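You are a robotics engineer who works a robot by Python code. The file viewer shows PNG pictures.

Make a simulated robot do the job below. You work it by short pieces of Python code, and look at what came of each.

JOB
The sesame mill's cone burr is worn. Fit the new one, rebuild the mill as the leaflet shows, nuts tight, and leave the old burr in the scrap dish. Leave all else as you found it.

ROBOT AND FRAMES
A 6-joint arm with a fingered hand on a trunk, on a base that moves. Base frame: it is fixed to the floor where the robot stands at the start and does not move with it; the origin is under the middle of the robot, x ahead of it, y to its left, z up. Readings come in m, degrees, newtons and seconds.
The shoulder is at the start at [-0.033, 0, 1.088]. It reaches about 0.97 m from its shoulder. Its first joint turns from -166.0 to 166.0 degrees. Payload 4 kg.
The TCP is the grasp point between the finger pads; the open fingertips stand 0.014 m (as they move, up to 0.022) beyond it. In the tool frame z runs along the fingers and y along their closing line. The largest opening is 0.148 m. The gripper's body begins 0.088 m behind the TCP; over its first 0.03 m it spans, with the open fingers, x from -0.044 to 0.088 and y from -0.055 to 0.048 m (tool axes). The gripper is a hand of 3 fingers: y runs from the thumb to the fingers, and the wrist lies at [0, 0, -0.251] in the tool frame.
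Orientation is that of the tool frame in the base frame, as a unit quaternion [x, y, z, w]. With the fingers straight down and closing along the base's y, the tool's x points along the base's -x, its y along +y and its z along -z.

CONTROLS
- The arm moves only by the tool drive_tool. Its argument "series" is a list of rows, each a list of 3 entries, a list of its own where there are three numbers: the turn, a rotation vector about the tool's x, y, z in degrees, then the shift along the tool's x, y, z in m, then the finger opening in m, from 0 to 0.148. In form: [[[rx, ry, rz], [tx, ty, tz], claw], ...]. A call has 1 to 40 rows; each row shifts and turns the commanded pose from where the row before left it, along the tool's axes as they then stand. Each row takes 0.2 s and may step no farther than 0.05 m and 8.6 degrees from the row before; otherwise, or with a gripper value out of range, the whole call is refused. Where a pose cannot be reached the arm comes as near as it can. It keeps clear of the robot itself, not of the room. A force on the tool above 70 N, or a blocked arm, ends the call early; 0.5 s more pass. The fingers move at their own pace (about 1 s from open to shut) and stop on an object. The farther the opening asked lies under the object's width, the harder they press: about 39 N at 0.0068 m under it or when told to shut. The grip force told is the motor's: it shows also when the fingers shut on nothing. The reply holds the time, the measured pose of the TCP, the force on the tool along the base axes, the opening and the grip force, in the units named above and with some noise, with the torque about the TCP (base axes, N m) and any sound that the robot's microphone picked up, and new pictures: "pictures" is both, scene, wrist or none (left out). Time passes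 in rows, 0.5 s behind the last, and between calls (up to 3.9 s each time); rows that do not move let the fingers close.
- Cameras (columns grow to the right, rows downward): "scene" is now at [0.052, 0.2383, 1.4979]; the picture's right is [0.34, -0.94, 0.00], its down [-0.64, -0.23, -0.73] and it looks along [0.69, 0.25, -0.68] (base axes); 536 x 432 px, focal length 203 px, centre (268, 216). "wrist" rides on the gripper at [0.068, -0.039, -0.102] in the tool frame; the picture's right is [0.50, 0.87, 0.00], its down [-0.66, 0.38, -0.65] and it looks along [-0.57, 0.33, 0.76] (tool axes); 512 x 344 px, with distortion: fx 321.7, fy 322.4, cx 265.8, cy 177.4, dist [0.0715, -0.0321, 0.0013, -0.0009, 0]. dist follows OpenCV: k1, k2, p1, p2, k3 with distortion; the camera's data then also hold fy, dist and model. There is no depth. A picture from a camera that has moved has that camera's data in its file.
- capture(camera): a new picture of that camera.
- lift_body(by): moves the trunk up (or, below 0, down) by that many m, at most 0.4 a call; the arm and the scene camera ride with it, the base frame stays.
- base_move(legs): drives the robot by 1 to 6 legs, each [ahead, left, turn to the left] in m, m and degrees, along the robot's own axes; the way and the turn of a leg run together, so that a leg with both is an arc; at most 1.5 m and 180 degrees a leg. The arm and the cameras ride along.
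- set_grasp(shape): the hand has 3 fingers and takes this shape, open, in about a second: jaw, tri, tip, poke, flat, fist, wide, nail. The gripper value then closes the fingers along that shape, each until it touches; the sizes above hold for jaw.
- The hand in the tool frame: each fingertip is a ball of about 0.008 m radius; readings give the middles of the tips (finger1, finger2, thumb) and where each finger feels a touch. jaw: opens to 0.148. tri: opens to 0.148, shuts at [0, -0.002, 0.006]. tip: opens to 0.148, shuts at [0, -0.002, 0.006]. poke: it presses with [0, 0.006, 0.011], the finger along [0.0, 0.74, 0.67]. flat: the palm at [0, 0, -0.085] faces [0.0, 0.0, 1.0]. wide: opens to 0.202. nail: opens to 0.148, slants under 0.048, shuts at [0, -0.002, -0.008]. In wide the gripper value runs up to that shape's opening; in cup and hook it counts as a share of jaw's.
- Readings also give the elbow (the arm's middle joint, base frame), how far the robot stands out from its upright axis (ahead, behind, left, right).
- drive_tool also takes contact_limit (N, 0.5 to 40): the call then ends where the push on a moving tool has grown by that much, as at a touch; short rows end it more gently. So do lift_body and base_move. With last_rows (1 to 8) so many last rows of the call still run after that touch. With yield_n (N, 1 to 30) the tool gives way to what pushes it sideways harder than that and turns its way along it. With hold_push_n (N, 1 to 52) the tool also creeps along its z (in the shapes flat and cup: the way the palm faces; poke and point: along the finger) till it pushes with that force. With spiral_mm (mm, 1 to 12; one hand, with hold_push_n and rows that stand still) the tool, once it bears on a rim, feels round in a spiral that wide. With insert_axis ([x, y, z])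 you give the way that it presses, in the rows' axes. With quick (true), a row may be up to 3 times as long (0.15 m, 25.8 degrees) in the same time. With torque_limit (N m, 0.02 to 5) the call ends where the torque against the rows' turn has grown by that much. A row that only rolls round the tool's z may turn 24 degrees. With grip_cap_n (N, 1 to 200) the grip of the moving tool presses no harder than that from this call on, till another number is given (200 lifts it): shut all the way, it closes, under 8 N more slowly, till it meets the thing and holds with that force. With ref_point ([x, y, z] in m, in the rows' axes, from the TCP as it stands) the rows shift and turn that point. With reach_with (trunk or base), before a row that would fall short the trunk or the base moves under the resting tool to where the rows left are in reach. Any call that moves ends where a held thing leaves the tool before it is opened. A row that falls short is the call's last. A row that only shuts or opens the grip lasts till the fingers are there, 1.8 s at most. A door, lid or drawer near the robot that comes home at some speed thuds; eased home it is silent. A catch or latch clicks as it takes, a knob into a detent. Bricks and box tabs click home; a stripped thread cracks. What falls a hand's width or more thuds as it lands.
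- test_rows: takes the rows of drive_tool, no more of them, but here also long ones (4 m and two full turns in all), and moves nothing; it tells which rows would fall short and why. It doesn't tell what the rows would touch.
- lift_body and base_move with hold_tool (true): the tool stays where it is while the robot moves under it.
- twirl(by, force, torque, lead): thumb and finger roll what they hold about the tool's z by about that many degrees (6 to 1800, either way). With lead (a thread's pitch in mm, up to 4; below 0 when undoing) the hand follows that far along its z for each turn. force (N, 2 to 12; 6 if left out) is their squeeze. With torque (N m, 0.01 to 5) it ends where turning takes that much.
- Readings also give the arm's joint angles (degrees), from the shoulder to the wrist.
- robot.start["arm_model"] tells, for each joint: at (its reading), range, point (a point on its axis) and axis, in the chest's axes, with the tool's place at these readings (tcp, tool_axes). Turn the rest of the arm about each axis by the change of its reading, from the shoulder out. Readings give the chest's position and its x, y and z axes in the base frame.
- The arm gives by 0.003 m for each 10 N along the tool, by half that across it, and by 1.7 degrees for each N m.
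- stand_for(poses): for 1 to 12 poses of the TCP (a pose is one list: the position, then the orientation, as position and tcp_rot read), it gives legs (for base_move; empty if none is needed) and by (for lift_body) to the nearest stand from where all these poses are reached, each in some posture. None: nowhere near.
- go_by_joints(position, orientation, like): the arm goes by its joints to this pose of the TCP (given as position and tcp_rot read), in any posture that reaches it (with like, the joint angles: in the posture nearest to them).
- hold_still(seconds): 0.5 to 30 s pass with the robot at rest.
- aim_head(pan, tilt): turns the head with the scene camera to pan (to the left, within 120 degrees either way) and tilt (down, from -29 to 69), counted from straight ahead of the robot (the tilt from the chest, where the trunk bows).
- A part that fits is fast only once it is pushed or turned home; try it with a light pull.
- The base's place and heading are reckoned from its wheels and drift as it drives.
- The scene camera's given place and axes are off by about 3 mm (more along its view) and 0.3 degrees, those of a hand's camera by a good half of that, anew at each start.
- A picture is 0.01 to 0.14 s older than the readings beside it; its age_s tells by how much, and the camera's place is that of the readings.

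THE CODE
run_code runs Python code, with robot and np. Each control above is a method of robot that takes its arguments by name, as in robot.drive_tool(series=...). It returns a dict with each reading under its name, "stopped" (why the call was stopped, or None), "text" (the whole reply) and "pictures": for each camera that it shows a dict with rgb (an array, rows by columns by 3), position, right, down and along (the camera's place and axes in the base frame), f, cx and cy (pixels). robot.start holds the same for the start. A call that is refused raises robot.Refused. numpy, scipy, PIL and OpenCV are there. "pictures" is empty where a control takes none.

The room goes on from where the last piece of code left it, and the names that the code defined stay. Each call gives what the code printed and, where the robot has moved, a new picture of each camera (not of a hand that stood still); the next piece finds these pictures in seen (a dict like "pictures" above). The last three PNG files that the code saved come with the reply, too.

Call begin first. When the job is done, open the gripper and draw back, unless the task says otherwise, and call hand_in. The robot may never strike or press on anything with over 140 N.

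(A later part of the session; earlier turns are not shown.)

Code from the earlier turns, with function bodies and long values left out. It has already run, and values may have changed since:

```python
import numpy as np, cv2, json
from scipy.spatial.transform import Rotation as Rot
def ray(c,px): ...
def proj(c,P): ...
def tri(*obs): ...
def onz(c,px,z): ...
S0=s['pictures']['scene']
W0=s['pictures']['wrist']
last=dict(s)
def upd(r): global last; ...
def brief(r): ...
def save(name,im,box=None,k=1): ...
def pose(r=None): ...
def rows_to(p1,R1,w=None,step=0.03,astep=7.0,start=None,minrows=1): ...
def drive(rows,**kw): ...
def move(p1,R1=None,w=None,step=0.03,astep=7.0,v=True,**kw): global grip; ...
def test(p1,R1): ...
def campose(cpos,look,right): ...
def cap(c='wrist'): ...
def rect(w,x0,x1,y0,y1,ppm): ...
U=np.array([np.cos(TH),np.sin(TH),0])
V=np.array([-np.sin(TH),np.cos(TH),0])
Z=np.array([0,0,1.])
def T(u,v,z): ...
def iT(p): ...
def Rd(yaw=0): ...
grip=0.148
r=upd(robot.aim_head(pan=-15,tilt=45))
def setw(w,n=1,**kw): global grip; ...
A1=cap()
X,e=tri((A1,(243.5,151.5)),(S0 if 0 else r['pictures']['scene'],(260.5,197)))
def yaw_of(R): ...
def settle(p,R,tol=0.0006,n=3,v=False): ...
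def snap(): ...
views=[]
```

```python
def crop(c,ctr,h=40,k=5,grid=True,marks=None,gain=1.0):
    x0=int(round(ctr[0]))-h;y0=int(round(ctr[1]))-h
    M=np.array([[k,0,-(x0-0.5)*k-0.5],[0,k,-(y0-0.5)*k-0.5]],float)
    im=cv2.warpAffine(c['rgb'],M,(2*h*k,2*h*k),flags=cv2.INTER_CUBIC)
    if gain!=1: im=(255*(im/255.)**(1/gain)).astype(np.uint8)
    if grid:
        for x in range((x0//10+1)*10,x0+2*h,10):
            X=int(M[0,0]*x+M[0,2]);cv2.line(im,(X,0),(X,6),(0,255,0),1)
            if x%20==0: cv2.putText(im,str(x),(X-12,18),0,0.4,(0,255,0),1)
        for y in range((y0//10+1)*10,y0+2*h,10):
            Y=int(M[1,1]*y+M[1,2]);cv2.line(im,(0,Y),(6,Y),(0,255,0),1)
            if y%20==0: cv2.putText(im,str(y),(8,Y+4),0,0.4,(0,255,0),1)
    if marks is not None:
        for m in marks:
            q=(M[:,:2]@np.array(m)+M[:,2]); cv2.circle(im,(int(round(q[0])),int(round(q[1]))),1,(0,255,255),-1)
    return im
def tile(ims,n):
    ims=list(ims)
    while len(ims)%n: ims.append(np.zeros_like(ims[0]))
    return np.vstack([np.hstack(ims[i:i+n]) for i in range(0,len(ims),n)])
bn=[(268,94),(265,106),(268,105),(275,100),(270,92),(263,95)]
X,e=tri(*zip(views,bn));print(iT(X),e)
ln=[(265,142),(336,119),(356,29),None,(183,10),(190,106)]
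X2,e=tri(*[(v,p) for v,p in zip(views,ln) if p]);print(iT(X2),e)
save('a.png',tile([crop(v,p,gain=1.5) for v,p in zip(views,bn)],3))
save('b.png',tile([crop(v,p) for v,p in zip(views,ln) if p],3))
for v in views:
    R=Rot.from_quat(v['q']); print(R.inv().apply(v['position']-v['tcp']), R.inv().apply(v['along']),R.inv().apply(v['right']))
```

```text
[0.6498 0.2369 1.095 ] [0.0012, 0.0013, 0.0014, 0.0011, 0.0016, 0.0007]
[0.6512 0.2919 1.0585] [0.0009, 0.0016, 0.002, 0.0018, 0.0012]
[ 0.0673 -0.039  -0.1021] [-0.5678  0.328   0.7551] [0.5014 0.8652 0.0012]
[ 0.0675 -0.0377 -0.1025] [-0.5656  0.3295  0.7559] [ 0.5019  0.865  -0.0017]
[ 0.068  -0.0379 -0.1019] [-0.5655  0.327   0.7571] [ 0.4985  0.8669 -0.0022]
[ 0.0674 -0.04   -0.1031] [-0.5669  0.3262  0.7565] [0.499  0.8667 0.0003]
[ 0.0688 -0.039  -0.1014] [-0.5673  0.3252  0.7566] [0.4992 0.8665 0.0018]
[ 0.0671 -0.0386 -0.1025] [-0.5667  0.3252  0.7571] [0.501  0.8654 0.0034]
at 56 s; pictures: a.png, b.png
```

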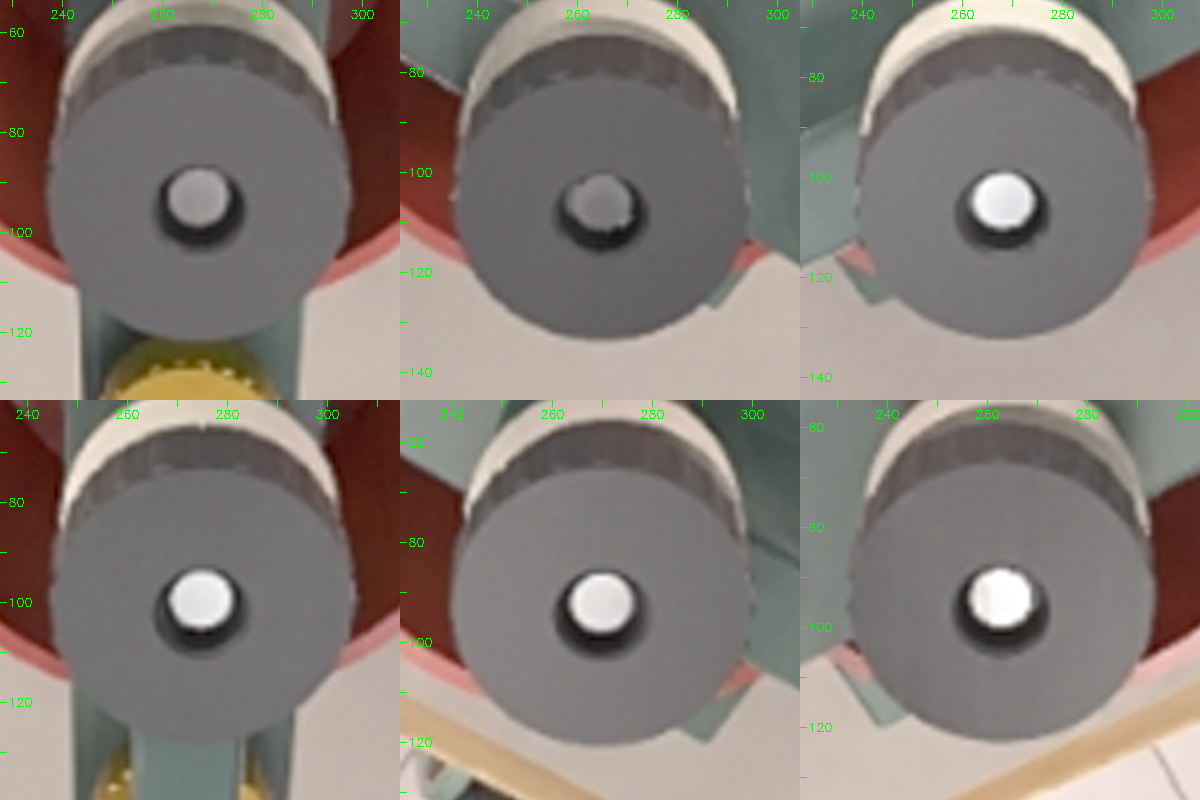

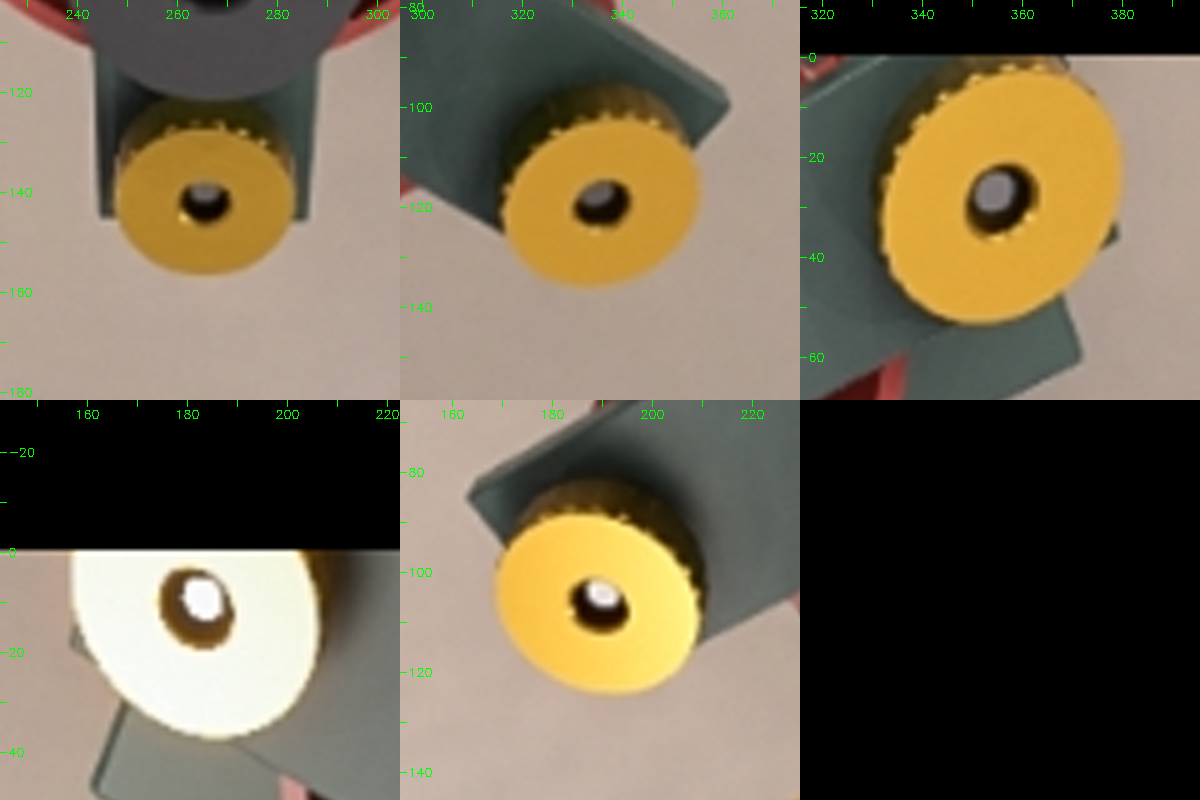

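```python
def blob(c,ctr,h=9):
    g=c['rgb'].astype(float).mean(2);x,y=int(round(ctr[0])),int(round(ctr[1]))
    p=g[y-h:y+h+1,x-h:x+h+1];wt=np.clip(p-0.5*(p.max()+np.median(p)),0,None)
    yy,xx=np.mgrid[-h:h+1,-h:h+1];return np.array([x+(wt*xx).sum()/wt.sum(),y+(wt*yy).sum()/wt.sum()])
for i in range(3):
    c=cap();print('cap',c['position'],c['along'],c['right'],blob(c,(263,94)))
for i in range(4):
    r=drive([[[0,0,0],[0,0,0],grip]],pictures='wrist');c=r['pictures']['wrist'];R=pose()[1]
    print('hold',r['position'],r['tcp_rot'],c['position'],R.inv().apply(c['position']-r['position']),blob(c,(263,94)),r['chest position'])
for i in range(6):
    r=drive([[[0,0,0],[0.001*(1 if i<3 else -1),0,0],grip]],pictures='wrist');c=r['pictures']['wrist'];R=pose()[1]
    print('step',r['position'],r['tcp_rot'],c['position'],R.inv().apply(c['position']-r['position']),blob(c,(263,94)))
```

```text
cap [0.6203 0.4045 1.2467] [-0.639   0.1431 -0.7558] [-0.2145 -0.9767 -0.0037] [263.0991  94.0838]
cap [0.6203 0.4045 1.2467] [-0.639   0.1431 -0.7558] [-0.2145 -0.9767 -0.0037] [263.0982  94.0833]
cap [0.6203 0.4045 1.2467] [-0.639   0.1431 -0.7558] [-0.2145 -0.9767 -0.0037] [262.9908  94.0839]
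hold [0.5446, 0.4214, 1.1443] [0.932, -0.362, -0.001, 0.0] [0.6203 0.4046 1.2466] [ 0.067  -0.0386 -0.1025] [262.9569  94.1344] [0.0299, 0.1568, 1.0926]
hold [0.5446, 0.4214, 1.1442] [0.932, -0.362, -0.001, 0.0] [0.6203 0.4046 1.2466] [ 0.067  -0.0386 -0.1026] [263.1876  94.1646] [0.0299, 0.1568, 1.0926]
hold [0.5446, 0.4214, 1.1443] [0.932, -0.362, -0.001, 0.0] [0.6203 0.4046 1.2466] [ 0.067  -0.0386 -0.1025] [263.1773  94.117 ] [0.0299, 0.1568, 1.0926]
hold [0.5446, 0.4214, 1.1443] [0.932, -0.362, -0.001, 0.0] [0.6203 0.4046 1.2466] [ 0.067  -0.0386 -0.1025] [263.1709  94.1176] [0.0299, 0.1568, 1.0926]
step [0.5457, 0.4212, 1.144] [0.932, -0.362, -0.001, 0.0] [0.6202 0.4031 1.2466] [ 0.067  -0.0369 -0.1028] [261.8101  95.9742]
step [0.5456, 0.4213, 1.144] [0.932, -0.362, -0.001, 0.0] [0.6201 0.4032 1.2466] [ 0.067  -0.0369 -0.1028] [261.6217  96.2827]
step [0.5452, 0.4186, 1.1441] [0.932, -0.362, -0.001, 0.0] [0.6226 0.4024 1.2468] [ 0.0679 -0.0402 -0.1029] [259.7949  97.04  ]
step [0.543, 0.4201, 1.1444] [0.932, -0.362, -0.001, 0.0] [0.6202 0.4032 1.2462] [ 0.0682 -0.0396 -0.102 ] [260.4728  95.0623]
step [0.5415, 0.4199, 1.144] [0.932, -0.362, -0.001, 0.0] [0.6199 0.4043 1.2468] [ 0.0682 -0.0413 -0.103 ] [262.2268  92.8481]
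step [0.5416, 0.4198, 1.144] [0.932, -0.362, -0.001, 0.0] [0.62   0.4042 1.2468] [ 0.0682 -0.0413 -0.103 ] [262.4491  92.4921]
at 60 s; pictures: scene, wrist
```

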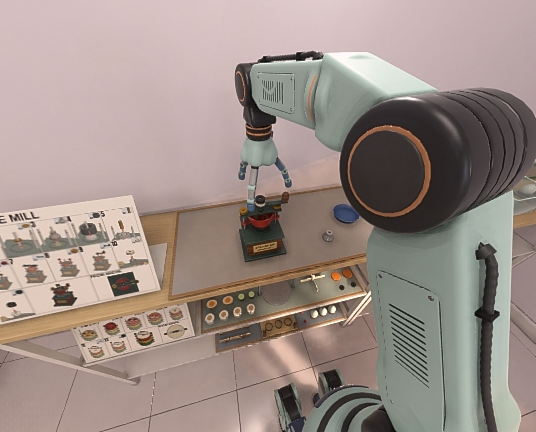

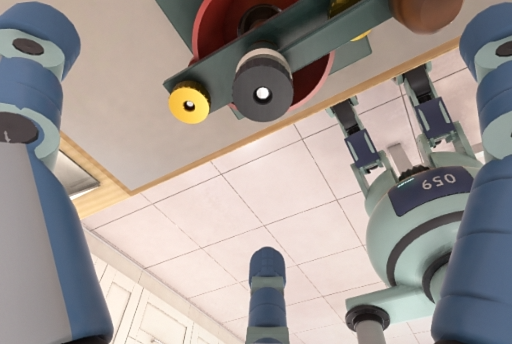

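```python
import time
CP0=np.array([0.0678,-0.0392,-0.1022])
al=np.array([-0.5666,0.3271,0.7563]);al/=np.linalg.norm(al);ri=np.array([0.5,0.8660,0]);ri-=al*(al@ri);ri/=np.linalg.norm(ri)
CR0=np.stack([ri,np.cross(al,ri),al],1)
class Cmd: pass
K_=Cmd()
def resync(keepR=False):
    K_.p,R=pose(); K_.n=1
    if not keepR: K_.R=R
    K_.nr=1 if not keepR else K_.nr
resync()
LOG=[]
def drive(rows,free=True,**kw):
    r=None
    for i in range(0,len(rows),40):
        part=rows[i:i+40]
        r=upd(robot.drive_tool(series=part,**kw))
        moved=False
        for a,t,w_ in part:
            K_.p=K_.p+K_.R.apply(t); K_.R=K_.R*Rot.from_rotvec(np.radians(a))
            moved|=(np.linalg.norm(t)>0.002 or np.linalg.norm(a)>1)
        pp,RR=pose()
        if r['stopped'] or any(k in kw for k in('hold_push_n','yield_n','spiral_mm')) or np.linalg.norm(pp-K_.p)>0.006:
            if np.linalg.norm(pp-K_.p)>0.006 and not r['stopped']: print('  (resync, off by',iT(pp-K_.p),')')
            resync(keepR=(RR.inv()*K_.R).magnitude()<0.012)
            if r['stopped']: break
        elif moved and free and np.linalg.norm(r['contact_force'][:2])<3:
            LOG.append(np.r_[iT(pp-K_.p),np.degrees((RR*K_.R.inv()).as_rotvec())])
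            K_.n=min(K_.n+1,12);K_.nr=min(K_.nr+1,12)
            K_.p=K_.p+(pp-K_.p)/K_.n
            K_.R=Rot.from_rotvec((RR*K_.R.inv()).as_rotvec()/K_.nr)*K_.R
    return r
def brief(r):
    R=Rot.from_quat(r['tcp_rot'])
    print('t',r['clock'],'stop',r['stopped'],'uvz',iT(r['position']),'cmd',iT(K_.p),'yaw %.1f'%yaw_of(R),'F',iT(r['contact_force']).round(1),'T',iT(r['ft_torque']).round(2),'w',r['gripper_width'],'g',r['grip_force'])
def move(p1,R1=None,w=None,step=0.03,astep=8.0,v=True,tail=1,**kw):
    global grip
    if w is not None: grip=w
    if R1 is None: R1=K_.R
    rows=rows_to(p1,R1,grip,step,astep,start=(K_.p,K_.R))+[[[0,0,0],[0,0,0],grip]]*tail
    r=drive(rows,**kw)
    if v: brief(r)
    return r
def snap():
    c=dict(robot.capture(camera='wrist')['pictures']['wrist'])
    c['tcp']=np.array(last['position']); c['q']=np.array(last['tcp_rot']); c['cp']=K_.p.copy(); c['cR']=K_.R; return c
v2=[]
for u,v,z,yw in ((0.70,0.236,1.15,-240),(0.68,0.24,1.21,-180),(0.66,0.30,1.15,-120),(0.60,0.26,1.15,-60),(0.60,0.20,1.15,0),(0.62,0.28,1.135,0),(0.58,0.23,1.25,0),(0.63,0.18,1.15,60)):
    move(T(u,v,z),Rd(yw)); v2.append(snap())
print(np.array(LOG))
save('a.png',tile([v['rgb'] for v in v2],3))
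```

```text
t 61.2 stop None uvz [0.6995 0.2368 1.1546] cmd [0.6998 0.2364 1.1523] yaw 120.0 F [-0.5  0.6 -0.4] T [-0.01 -0.03  0.04] w 0.1474 g 0.1
t 63.2 stop None uvz [0.6827 0.239  1.2105] cmd [0.6809 0.2397 1.2102] yaw -179.9 F [-0.8  0.1  0.3] T [ 0.01 -0.    0.01] w 0.1474 g 0.0
t 65.2 stop None uvz [0.6619 0.301  1.1494] cmd [0.6605 0.3003 1.1498] yaw -119.9 F [-0.4 -0.2  0.2] T [ 0.01 -0.   -0.02] w 0.1474 g 0.0
t 67.2 stop None uvz [0.6    0.2596 1.1486] cmd [0.6    0.2599 1.1497] yaw -60.0 F [ 0.4 -0.2  0.5] T [ 0.05 -0.03  0.01] w 0.1474 g 0.0
t 69.4 stop None uvz [0.6013 0.1994 1.1498] cmd [0.6002 0.1999 1.15  ] yaw -0.1 F [ 1.  -0.  -0.5] T [ 0.03 -0.01  0.  ] w 0.1474 g 0.0
t 70.6 stop None uvz [0.6199 0.2796 1.1333] cmd [0.62   0.2799 1.1348] yaw -0.1 F [-0.1 -0.4  0.1] T [ 0.01 -0.    0.02] w 0.1474 g 0.0
t 72.2 stop None uvz [0.5815 0.2282 1.2487] cmd [0.5802 0.2298 1.2498] yaw -0.1 F [-0.4  0.1 -0.8] T [0.02 0.   0.  ] w 0.1474 g 0.1
t 74.3 stop None uvz [0.6303 0.182  1.1465] cmd [0.63   0.1802 1.1496] yaw 60.1 F [ 0.4 -0.8  0. ] T [-0.02 -0.03  0.  ] w 0.1474 g 0.1
[[-0.0005  0.0008  0.0046  0.0413  0.1068 -0.0053]
 [ 0.0027 -0.001   0.0005  0.2441 -0.078   0.1321]
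 [ 0.0019  0.001  -0.0006  0.1438 -0.1785  0.1208]
 [ 0.     -0.0004 -0.0014  0.5346 -0.2068 -0.0467]
 [ 0.0013 -0.0006 -0.0002 -0.0176  0.1133 -0.0944]
 [-0.0001 -0.0004 -0.0017 -0.0176  0.1133 -0.0944]
 [ 0.0015 -0.0018 -0.0013 -0.0176  0.1133 -0.0944]
 [ 0.0003  0.002  -0.0035  0.0893  0.0719  0.1208]]
at 74 s; pictures: scene, wrist, a.png
```

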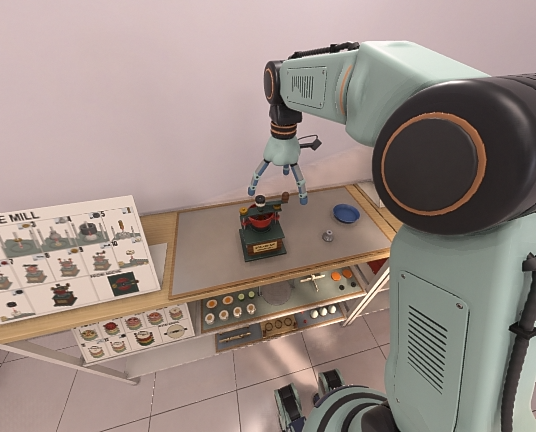

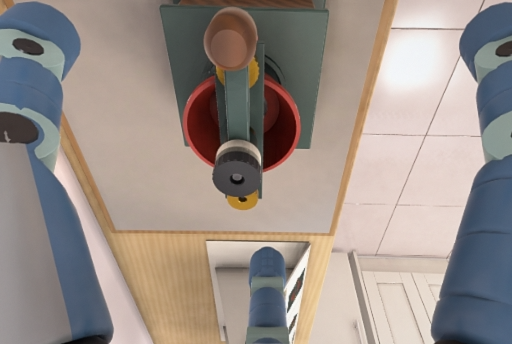

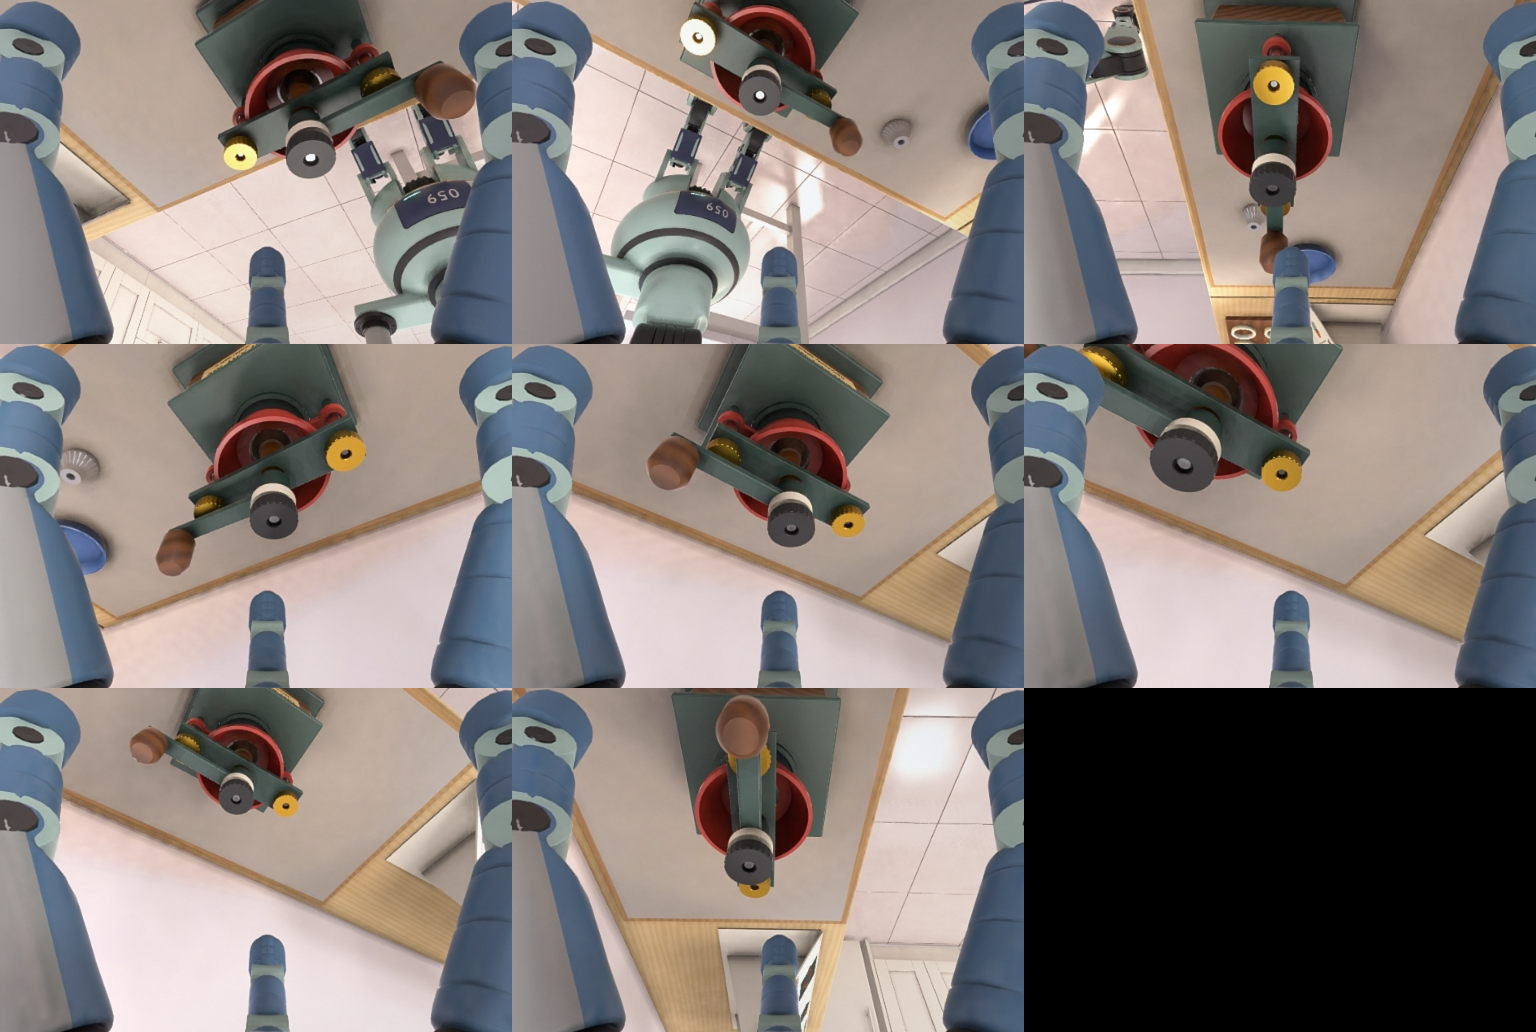

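```python
AV=views+v2
obs={
 'black':{0:(267.5,94.6),1:(265.0,107.6),2:(268.0,106.3),3:(274.5,101.8),4:(269.6,94),5:(262.5,96.8),6:(311,158),7:(248,96),8:(248,189),9:(274,176),10:(279,184),11:(160,120),12:(236,110),13:(237,178)},
 'lnut':{0:(263.2,141.6),1:(335.6,118.6),2:(355.5,28.2),4:(181.7,11),5:(189.2,106.2),6:(240,157),7:(186,37),8:(249,86),9:(346,110),10:(336,181),11:(258,129),12:(286,118)},
 'matBL':{0:(118,208),1:(348,234),10:(349,252),11:(320,240),12:(324,211),13:(117,229)},
 'matFL':{0:(346,210),5:(131,191),6:(157,207),13:(329,233)},
 'matBR':{2:(106,257),3:(386,266),8:(369,285),9:(118,267)},
 'matFR':{3:(192,268),7:(434,216),8:(189,285)},
 'burr':{3:(238,198),4:(424,147),7:(388,141),8:(230,225),9:(75,131)},
 'tpFL':{3:(199,100),8:(193,154),9:(358,62),10:(377,70),12:(323,46),13:(328,10)},
 'tpFR':{3:(199,100),8:(193,154),9:(168,58),12:(0,0),13:(328,10)},
}
obs['tpFL']={0:(340,98),6:(0,0),9:(358,62),10:(377,70),12:(323,46),13:(311,148),8:(174,27),7:(0,0)}
obs['tpFL']={k:v for k,v in obs['tpFL'].items() if v[0]>0}
obs['tpFR']={3:(199,100),8:(193,154),9:(168,58),13:(328,10)}
obs['tpBL']={0:(196,97),6:(195,40),8:(335,26),13:(185,146)}
obs['tpBR']={3:(342,101),8:(320,157),13:(160,6),7:(346,15)}
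ims=[]
for n,o in obs.items():
    X,e=tri(*[(AV[i],p) for i,p in o.items()]);print(n,iT(X),e)
    for i,p in o.items():
        im=crop(AV[i],p,h=12,k=6,grid=False,marks=[p],gain=1.4);cv2.putText(im,f'{n} {i}',(2,12),0,0.45,(0,255,0),1);ims.append(im)
save('a.png',tile(ims,10))
```

```text
black [0.6494 0.2368 1.0969] [0.001, 0.0012, 0.0016, 0.0011, 0.0017, 0.0001, 0.001, 0.0014, 0.002, 0.0009, 0.0016, 0.0013, 0.0021, 0.0011]
lnut [0.6507 0.2914 1.0607] [0.0019, 0.0014, 0.0016, 0.0018, 0.001, 0.0015, 0.0016, 0.002, 0.0012, 0.0019, 0.0017, 0.0026]
matBL [0.892  0.5496 0.8769] [0.001, 0.0012, 0.0032, 0.0032, 0.005, 0.0026]
matFL [0.517  0.5558 0.8765] [0.0021, 0.0008, 0.0004, 0.0018]
matBR [ 0.8942 -0.2734  0.8526] [0.0021, 0.0024, 0.006, 0.0051]
matFR [ 0.4974 -0.2573  0.867 ] [0.0032, 0.0029, 0.0024]
burr [ 0.6061 -0.0142  0.9117] [0.0018, 0.0025, 0.0013, 0.0005, 0.0031]
tpFL [0.596  0.2959 1.008 ] [0.0135, 0.0517, 0.0196, 0.0125, 0.0179, 0.0116]
tpFR [0.5831 0.1716 0.9718] [0.0001, 0.0016, 0.0016, 0.001]
tpBL [0.7165 0.2996 0.972 ] [0.0021, 0.0019, 0.0017, 0.0012]
tpBR [0.7156 0.1695 0.9736] [0.0017, 0.0056, 0.0039, 0.002]
at 74 s; pictures: a.png
```

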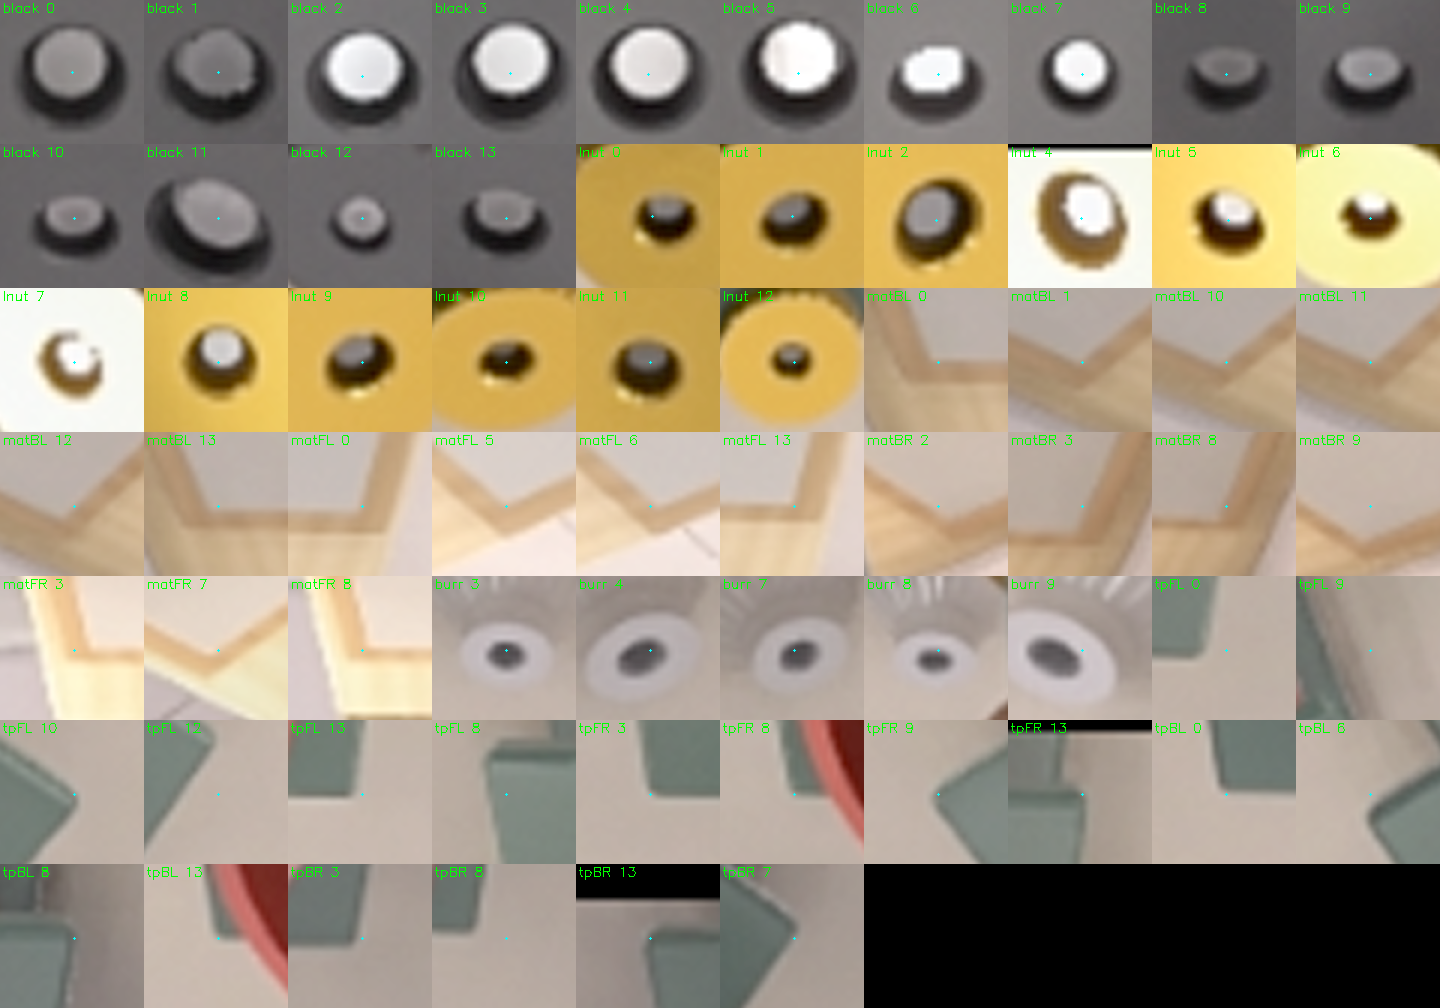

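```python
from scipy.optimize import least_squares
cor={'black':{0:(.1,.3),1:(0,.5),2:(0,.3),3:(0,0),4:(.1,.5),5:(0,-.1),6:(-.3,1.3),7:(-.3,.2),8:(.2,.75),9:(-.2,1.2),10:(.3,1.3),11:(-1,1.4),12:(0,1),13:(0,.7)},
'lnut':{0:(2.5,.3),1:(.1,.6),2:(.5,.5),4:(.25,.4),5:(.6,.6),6:(0,-.1),7:(-.4,.2),8:(.3,0),9:(-.1,.2),10:(.1,-.2),11:(-.5,1),12:(-.3,-.2)},
'matBL':{0:(-2.2,0),1:(-.3,.5),10:(-.7,1),11:(.3,.7),12:(-1.3,2),13:(-1.8,.8)},
'matFL':{0:(0,.8),5:(0,.8),6:(.7,1),13:(0,-.2)},
'matBR':{2:(1.2,2.8),3:(-.3,5.3),8:(0,2.3),9:(-.7,5.7)},
'matFR':{3:(2.3,-.3),7:(-1.3,.8),8:(1.7,-.3)},
'burr':{3:(0,.8),4:(-1.3,1),7:(.8,.8),8:(-.7,1.7),9:(-4.8,1.3)},
'tpFL':{0:(-4,1.3),10:(.5,1.2),12:(-.5,-9),13:(-1.5,.5),8:(-3.2,-5.3)},
'tpFR':{3:(0,.3),8:(-.3,.2),9:(-.5,.5),13:(.5,1.5)},
'tpBL':{0:(-.3,-.5),6:(0,4.3),8:(-.2,-.5),13:(0,0)},
'tpBR':{3:(-1.2,1.2),8:(-5.2,-1.2),13:(-.7,.3),7:(.5,-1.7)}}
OB={n:{i:np.array(obs[n][i])+d for i,d in c.items()} for n,c in cor.items()}
names=list(OB)
def mkcam(p,R,cp,cr,base=None):
    M=R.as_matrix()@cr
    c=dict(base or {f:W0[f] for f in('f','fy','cx','cy','dist')})
    c.update(position=p+R.apply(cp),right=M[:,0],down=M[:,1],along=M[:,2]);return c
def toolfromcam(c):
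    M=np.stack([c['right'],c['down'],c['along']],1);R=Rot.from_matrix(M@CR0.T);return R
TP=[];TR_=[]
for c in AV:
    R1=toolfromcam(c);R2=Rot.from_quat(c['q']);R=Rot.from_quat(np.array([R1.as_quat(),R2.as_quat()])).mean()
    TR_.append(R);TP.append(0.5*(c['tcp']+c['position']-R.apply(CP0)))
X0=np.array([tri(*[(AV[i],p) for i,p in OB[n].items()])[0] for n in names])
nv=len(AV)
def unpack(x):
    cp=CP0+x[:3];cr=Rot.from_rotvec(x[3:6]).as_matrix()@CR0
    d=x[6:6+6*nv].reshape(nv,6);X=X0+x[6+6*nv:].reshape(-1,3)
    cams=[mkcam(TP[i]+d[i,:3],Rot.from_rotvec(d[i,3:])*TR_[i],cp,cr) for i in range(nv)]
    return cp,cr,d,X,cams
def res(x):
    cp,cr,d,X,cams=unpack(x);o=[x[:3]/0.002,x[3:6]/np.radians(0.2),(d[:,:3]/0.0008).ravel(),(d[:,3:]/np.radians(0.12)).ravel()]
    for j,n in enumerate(names):
        for i,p in OB[n].items(): o.append((proj(cams[i],X[j])[0]-p)/(0.25 if n in('black','lnut','burr') else 0.5))
    return np.concatenate(o)
sol=least_squares(res,np.zeros(6+6*nv+3*len(names)),loss='soft_l1',f_scale=2,x_scale=0.001)
CPc,CRc,d,X,cams=unpack(sol.x)
cov=np.linalg.inv(sol.jac.T@sol.jac);sd=np.sqrt(np.diag(cov))
print('cam dp',sol.x[:3],sd[:3],'dr',np.degrees(sol.x[3:6]),np.degrees(sd[3:6]))
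PT={}
for j,n in enumerate(names):
    PT[n]=X[j];print(n,iT(X[j]),sd[6+6*nv+3*j:9+6*nv+3*j],np.round([np.linalg.norm(proj(cams[i],X[j])[0]-p) for i,p in OB[n].items()],1))
for i in range(nv):
    print(i,iT(d[i,:3])*1000,np.degrees(d[i,3:]).round(2), (iT(TP[i]+d[i,:3]-AV[i]['cp'])*1000).round(1) if 'cp' in AV[i] else '')
for i in range(nv): cams[i]['rgb']=AV[i]['rgb']
```

```text
cam dp [-0.0006  0.      0.    ] [0.0007 0.0005 0.002 ] dr [ 0.0983 -0.2211  0.0495] [0.0691 0.1116 0.1792]
black [0.6495 0.2366 1.0993] [0.0002 0.0002 0.0023] [0.  0.1 0.1 0.  0.1 0.2 0.1 0.2 0.1 0.2 0.1 0.1 0.1 0.1]
lnut [0.6506 0.2904 1.063 ] [0.0003 0.0004 0.0024] [0.2 0.2 0.1 0.1 0.3 0.2 0.2 0.1 0.2 0.2 0.1 0.2]
matBL [0.8923 0.5432 0.8852] [0.0022 0.0045 0.0049] [0.5 0.1 0.2 0.3 0.7 0.3]
matFL [0.5202 0.5507 0.8853] [0.003  0.0033 0.0049] [0.6 0.3 0.1 0.3]
matBR [ 0.8784 -0.2429  0.8833] [0.0056 0.006  0.0058] [0.2 0.2 0.2 0.5]
matFR [ 0.5055 -0.2311  0.8856] [0.0017 0.0072 0.0058] [0.2 0.  0.3]
burr [ 0.6042 -0.0121  0.9179] [0.0009 0.0021 0.0036] [0.2 0.1 0.  0.2 0.2]
tpFL [0.586  0.3025 0.9763] [0.0006 0.0005 0.0028] [0.4 0.4 0.1 0.1 0. ]
tpFR [0.5834 0.1732 0.976 ] [0.0005 0.0007 0.0029] [0.5 0.2 0.7 0.2]
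tpBL [0.7156 0.3001 0.9759] [0.0005 0.0006 0.0029] [0.5 0.5 0.2 0.1]
tpBR [0.7133 0.1706 0.9754] [0.0007 0.0005 0.0029] [0.3 0.2 0.2 0.2]
0 [-0.0733  0.8214  0.8866] [0.02 0.06 0.01] 
1 [0.1078 0.3788 0.7534] [ 0.09 -0.01 -0.03] 
2 [ 0.1401 -0.3599 -0.5494] [-0.01  0.03  0.09] 
3 [ 0.099   0.4227 -0.1312] [-0.01  0.02  0.05] 
4 [-0.3071 -0.3928  0.7615] [-0.03  0.05 -0.06] 
5 [-0.2963 -0.5408  0.7797] [ 0.02 -0.02  0.01] 
6 [ 0.6715  0.0511 -0.556 ] [ 0.03 -0.05  0.02] [1.  1.3 1.6]
7 [-0.2291 -0.0902 -0.3044] [-0.03 -0.02  0.01] [ 1.4 -0.5 -0.5]
8 [-0.1034  0.3908 -0.8169] [ 0.05  0.02 -0.04] [ 1.   0.9 -0.7]
9 [ 0.3078  0.2333 -0.7128] [-0.06 -0.05 -0.02] [ 0.7 -0.3 -1.4]
10 [-0.129  -0.2332 -0.4805] [-0.06  0.04 -0.01] [ 0.6 -0.3 -1.1]
11 [ 0.0639 -0.3423 -0.2006] [0.   0.02 0.01] [-0.3 -0.3 -2. ]
12 [-0.4097 -0.4651 -0.298 ] [ 0.   -0.04 -0.07] [ 0.7 -1.4 -1.4]
13 [0.195  0.1272 1.1996] [ 0.01 -0.02  0.02] [ 0.6  1.4 -1.4]
at 74 s; pictures: none, as the robot has not moved
```

```python
CP,CR=CPc,CRc
MC=np.array([0.6496,0.2366]); MY=-1.1
def M(a,b,z):
    c,s_=np.cos(np.radians(MY)),np.sin(np.radians(MY))
    return T(MC[0]+c*a-s_*b,MC[1]+s_*a+c*b,z)
def iM(p):
    q=iT(p);c,s_=np.cos(np.radians(MY)),np.sin(np.radians(MY));d=q[:2]-MC
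    return np.array([c*d[0]+s_*d[1],-s_*d[0]+c*d[1],q[2]])
def snap(usecmd=True):
    c=dict(robot.capture(camera='wrist')['pictures']['wrist'])
    tcp=np.array(last['position']);R1=toolfromcam(c);R2=Rot.from_quat(last['tcp_rot'])
    pc=c['position']-R1.apply(CP0)
    if usecmd:
        R=Rot.from_quat(np.array([R1.as_quat(),R2.as_quat(),K_.R.as_quat()])).mean();p=(tcp+pc+K_.p)/3
    else:
        R=Rot.from_quat(np.array([R1.as_quat(),R2.as_quat()])).mean();p=(tcp+pc)/2
    o=mkcam(p,R,CP,CR);o['rgb']=c['rgb'];o['p']=p;o['R']=R;o['cp']=K_.p.copy();return o
pS,RS=campose(M(-0.255,0,1.10),M(0,0,1.05)-M(-0.255,0,1.10),V)
print(iT(pS),RS.as_matrix())
move(T(0.52,0.22,1.17),Rd(-30))
test(pS,RS)
```

```text
[0.5188 0.2398 1.0671] [[-0.7985  0.1272  0.5884]
 [ 0.2804  0.9435  0.1765]
 [-0.5327  0.3059 -0.7891]]
t 77.1 stop None uvz [0.5195 0.2211 1.1688] cmd [0.52   0.2201 1.1699] yaw -30.0 F [-0.3 -0.2  0. ] T [-0.04 -0.01  0.01] w 0.1474 g 0.1
every row is in reach
fingertips at the last pose, as now bent (base frame): [[0.373, 0.446, 1.037], [0.487, 0.406, 1.112], [0.415, 0.31, 1.037]]
at 77 s; pictures: scene, wrist
```

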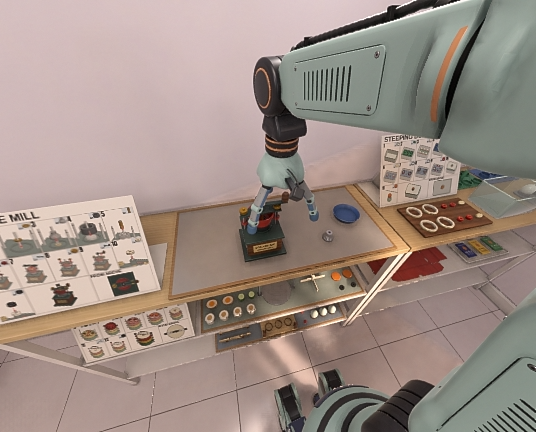

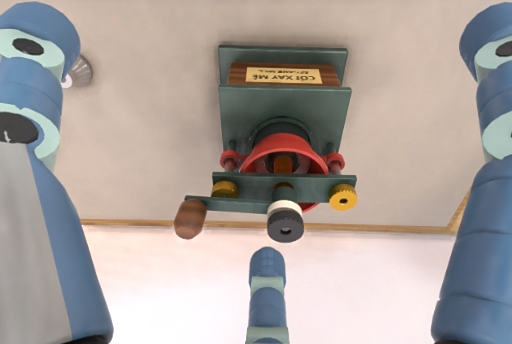

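```python
move(pS,RS); SV0=snap()
def sideplot(c,name='a.png',b0=0.08,b1=-0.11,z0=0.96,z1=1.115,ppm=7000,a=0,gain=1.4):
    bs=np.arange(b0,b1,-1/ppm);zs=np.arange(z1,z0,-1/ppm)
    B,ZZ=np.meshgrid(bs,zs);o=M(a,0,0);e=M(a,1,0)-o
    P=o+B.reshape(-1,1)*e+ZZ.reshape(-1,1)*Z
    uv=proj(c,P).reshape(*B.shape,2).astype(np.float32)
    im=cv2.remap(c['rgb'],uv[...,0],uv[...,1],cv2.INTER_CUBIC);im=(255*(im/255.)**(1/gain)).astype(np.uint8)
    for z in np.arange(np.ceil(z0*200)/200,z1,0.005):
        y=int((z1-z)*ppm);big=abs(z*100-round(z*100))<.01
        cv2.line(im,(0,y),(16 if big else 8,y),(0,120,0),1)
        if big: cv2.putText(im,'%.2f'%z,(18,y+4),0,0.45,(0,120,0),1)
    for b in np.arange(np.ceil(b1*100)/100,b0,0.01):
        x=int((b0-b)*ppm);cv2.line(im,(x,0),(x,10),(0,120,0),1);cv2.putText(im,'%d'%round(b*1000),(x-10,24),0,0.45,(0,120,0),1)
    if name: save(name,im)
    return im
sideplot(SV0);
```

```text
t 78.7 stop None uvz [0.5187 0.24   1.0681] cmd [0.5188 0.2398 1.0672] yaw -37.2 F [-0.5 -0.4  0.8] T [ 0.02 -0.01 -0.02] w 0.1474 g 0.0
at 79 s; pictures: scene, wrist, a.png
```

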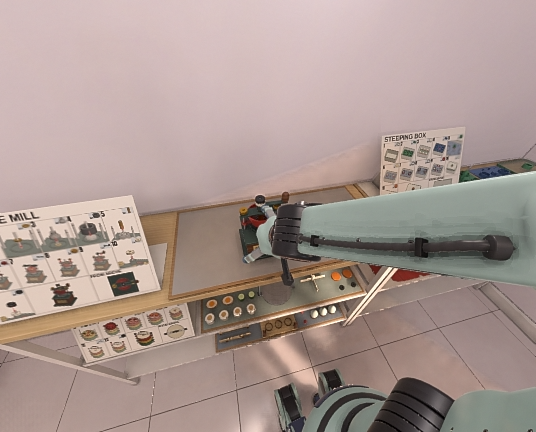

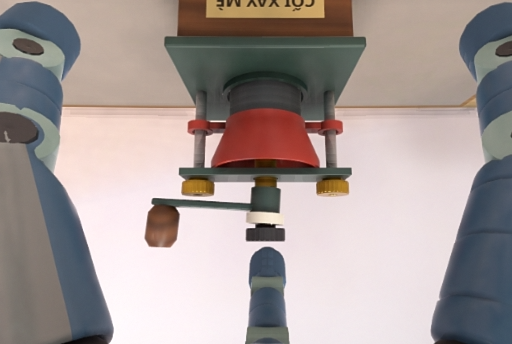

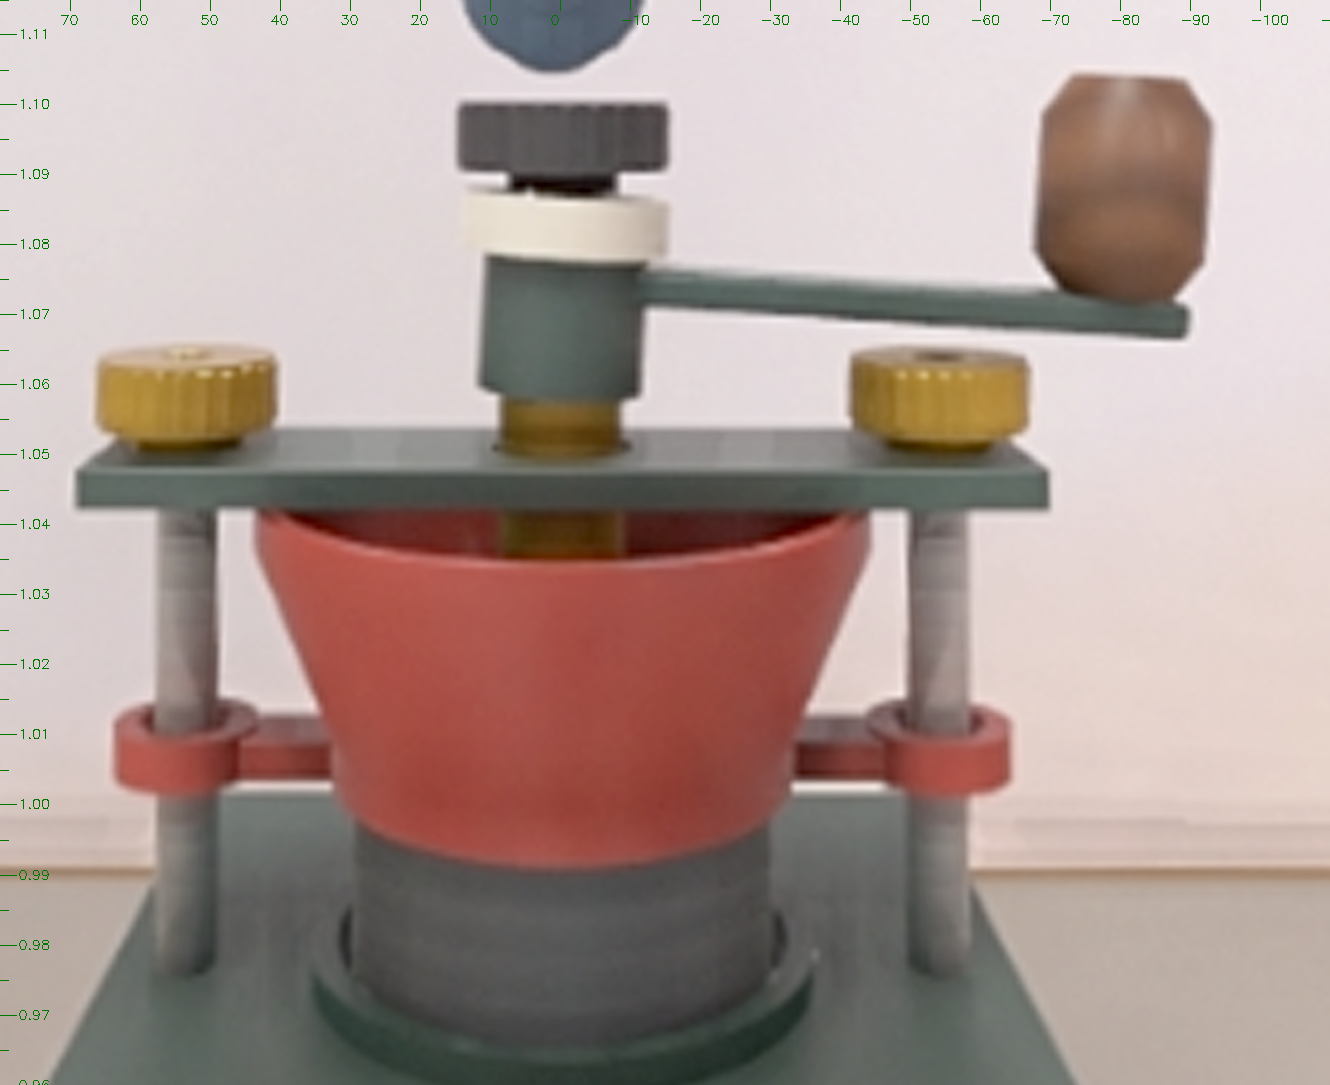

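```python
move(T(0.47,0.24,1.2),Rd(-30))
sc=seen['scene'];print(iT(sc['position']))
pH=T(0.42,0.42,1.34); los=pH-sc['position']; zt=V.copy(); los-=zt*(los@zt); los/=np.linalg.norm(los)
RH=Rot.from_matrix(np.stack([-los,np.cross(zt,-los),zt],1))
test(pH,RH)
```

```text
t 80.3 stop None uvz [0.4709 0.2403 1.1997] cmd [0.4701 0.24   1.2   ] yaw -29.6 F [-0.2  0.2 -0.8] T [-0.01 -0.01 -0.01] w 0.1474 g 0.1
[0.1891 0.3306 1.4953]
every row is in reach
fingertips at the last pose, as now bent (base frame): [[0.237, 0.523, 1.413], [0.349, 0.559, 1.333], [0.227, 0.521, 1.271]]
at 80 s; pictures: scene, wrist
```

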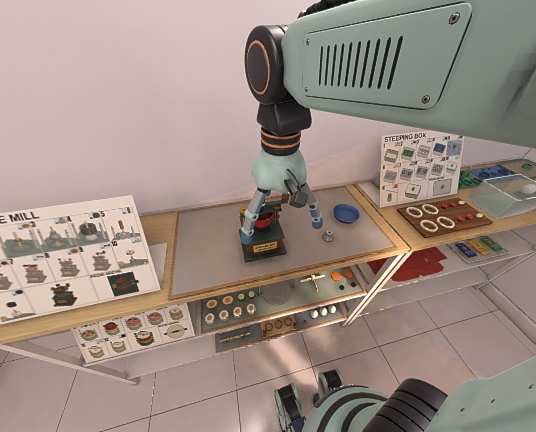

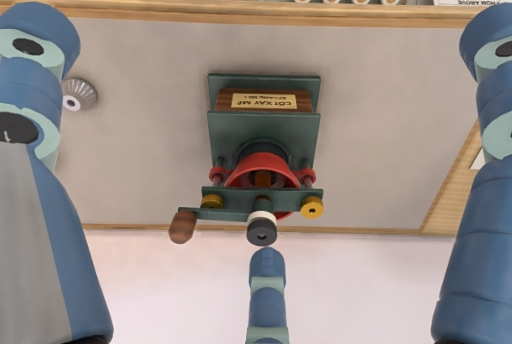

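```python
pH=T(0.42,0.38,1.34)
move(pH,RH,w=0.087)
upd(robot.aim_head(pan=0,tilt=33))
def profile(label):
    c=cap('scene');p,R=pose();ppm=2500
    ys=np.arange(-0.11,0.07,1/ppm);zs=np.arange(-0.14,0.03,1/ppm)
    Y,ZZ=np.meshgrid(ys,zs);P=p+R.apply(np.stack([0*Y.ravel(),Y.ravel(),ZZ.ravel()],1))
    uv=proj(c,P).reshape(*Y.shape,2).astype(np.float32);im=cv2.remap(c['rgb'],uv[...,0],uv[...,1],cv2.INTER_CUBIC)
    for y in np.arange(-0.1,0.07,0.02):
        for z in np.arange(-0.12,0.03,0.02):
            cv2.circle(im,(int((y+0.11)*ppm),int((z+0.14)*ppm)),3 if abs(y)<1e-6 and abs(z)<1e-6 else 1,(255,255,0),-1)
    cv2.putText(im,label,(5,15),0,0.5,(255,0,0),1);print(label,last['gripper_width'],last['fingertips']);return im
ims=[]
for w_ in (0.087,0.058,0.026):
    setw(w_,2);ims.append(profile('tip %.3f'%w_))
for sh in('nail','jaw','tri'):
    upd(robot.set_grasp(shape=sh));setw(0.026,2);ims.append(profile(sh))
save('a.png',tile(ims,3))
```

```text
t 83.1 stop None uvz [0.4207 0.3796 1.3379] cmd [0.4201 0.38   1.3398] yaw 0.5 F [-0.8  0.4 -0.3] T [ 0.04  0.04 -0.01] w 0.0869 g 0.1
tip 0.087 0.0869 [[0.0446, 0.0262, 0.0058], [-0.0442, 0.0258, 0.0065], [0.0002, -0.0518, 0.0064]]
tip 0.058 0.0574 [[0.0305, 0.0186, 0.0054], [-0.0322, 0.0189, 0.0062], [-0.0006, -0.0373, 0.0068]]
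tip 0.026 0.0257 [[0.0167, 0.0086, 0.0054], [-0.0165, 0.0097, 0.0041], [-0.0009, -0.0203, 0.0046]]
nail 0.0249 [[0.0167, 0.0096, -0.0082], [-0.0165, 0.01, -0.0089], [-0.0001, -0.0216, -0.0082]]
jaw 0.0262 [[0.0173, 0.0089, 0.007], [-0.0173, 0.009, 0.0052], [0.0, -0.022, 0.0052]]
tri 0.0244 [[0.0157, 0.0091, 0.0066], [-0.0158, 0.0089, 0.0058], [-0.0006, -0.0213, 0.0054]]
at 98 s; pictures: scene, wrist, a.png
```

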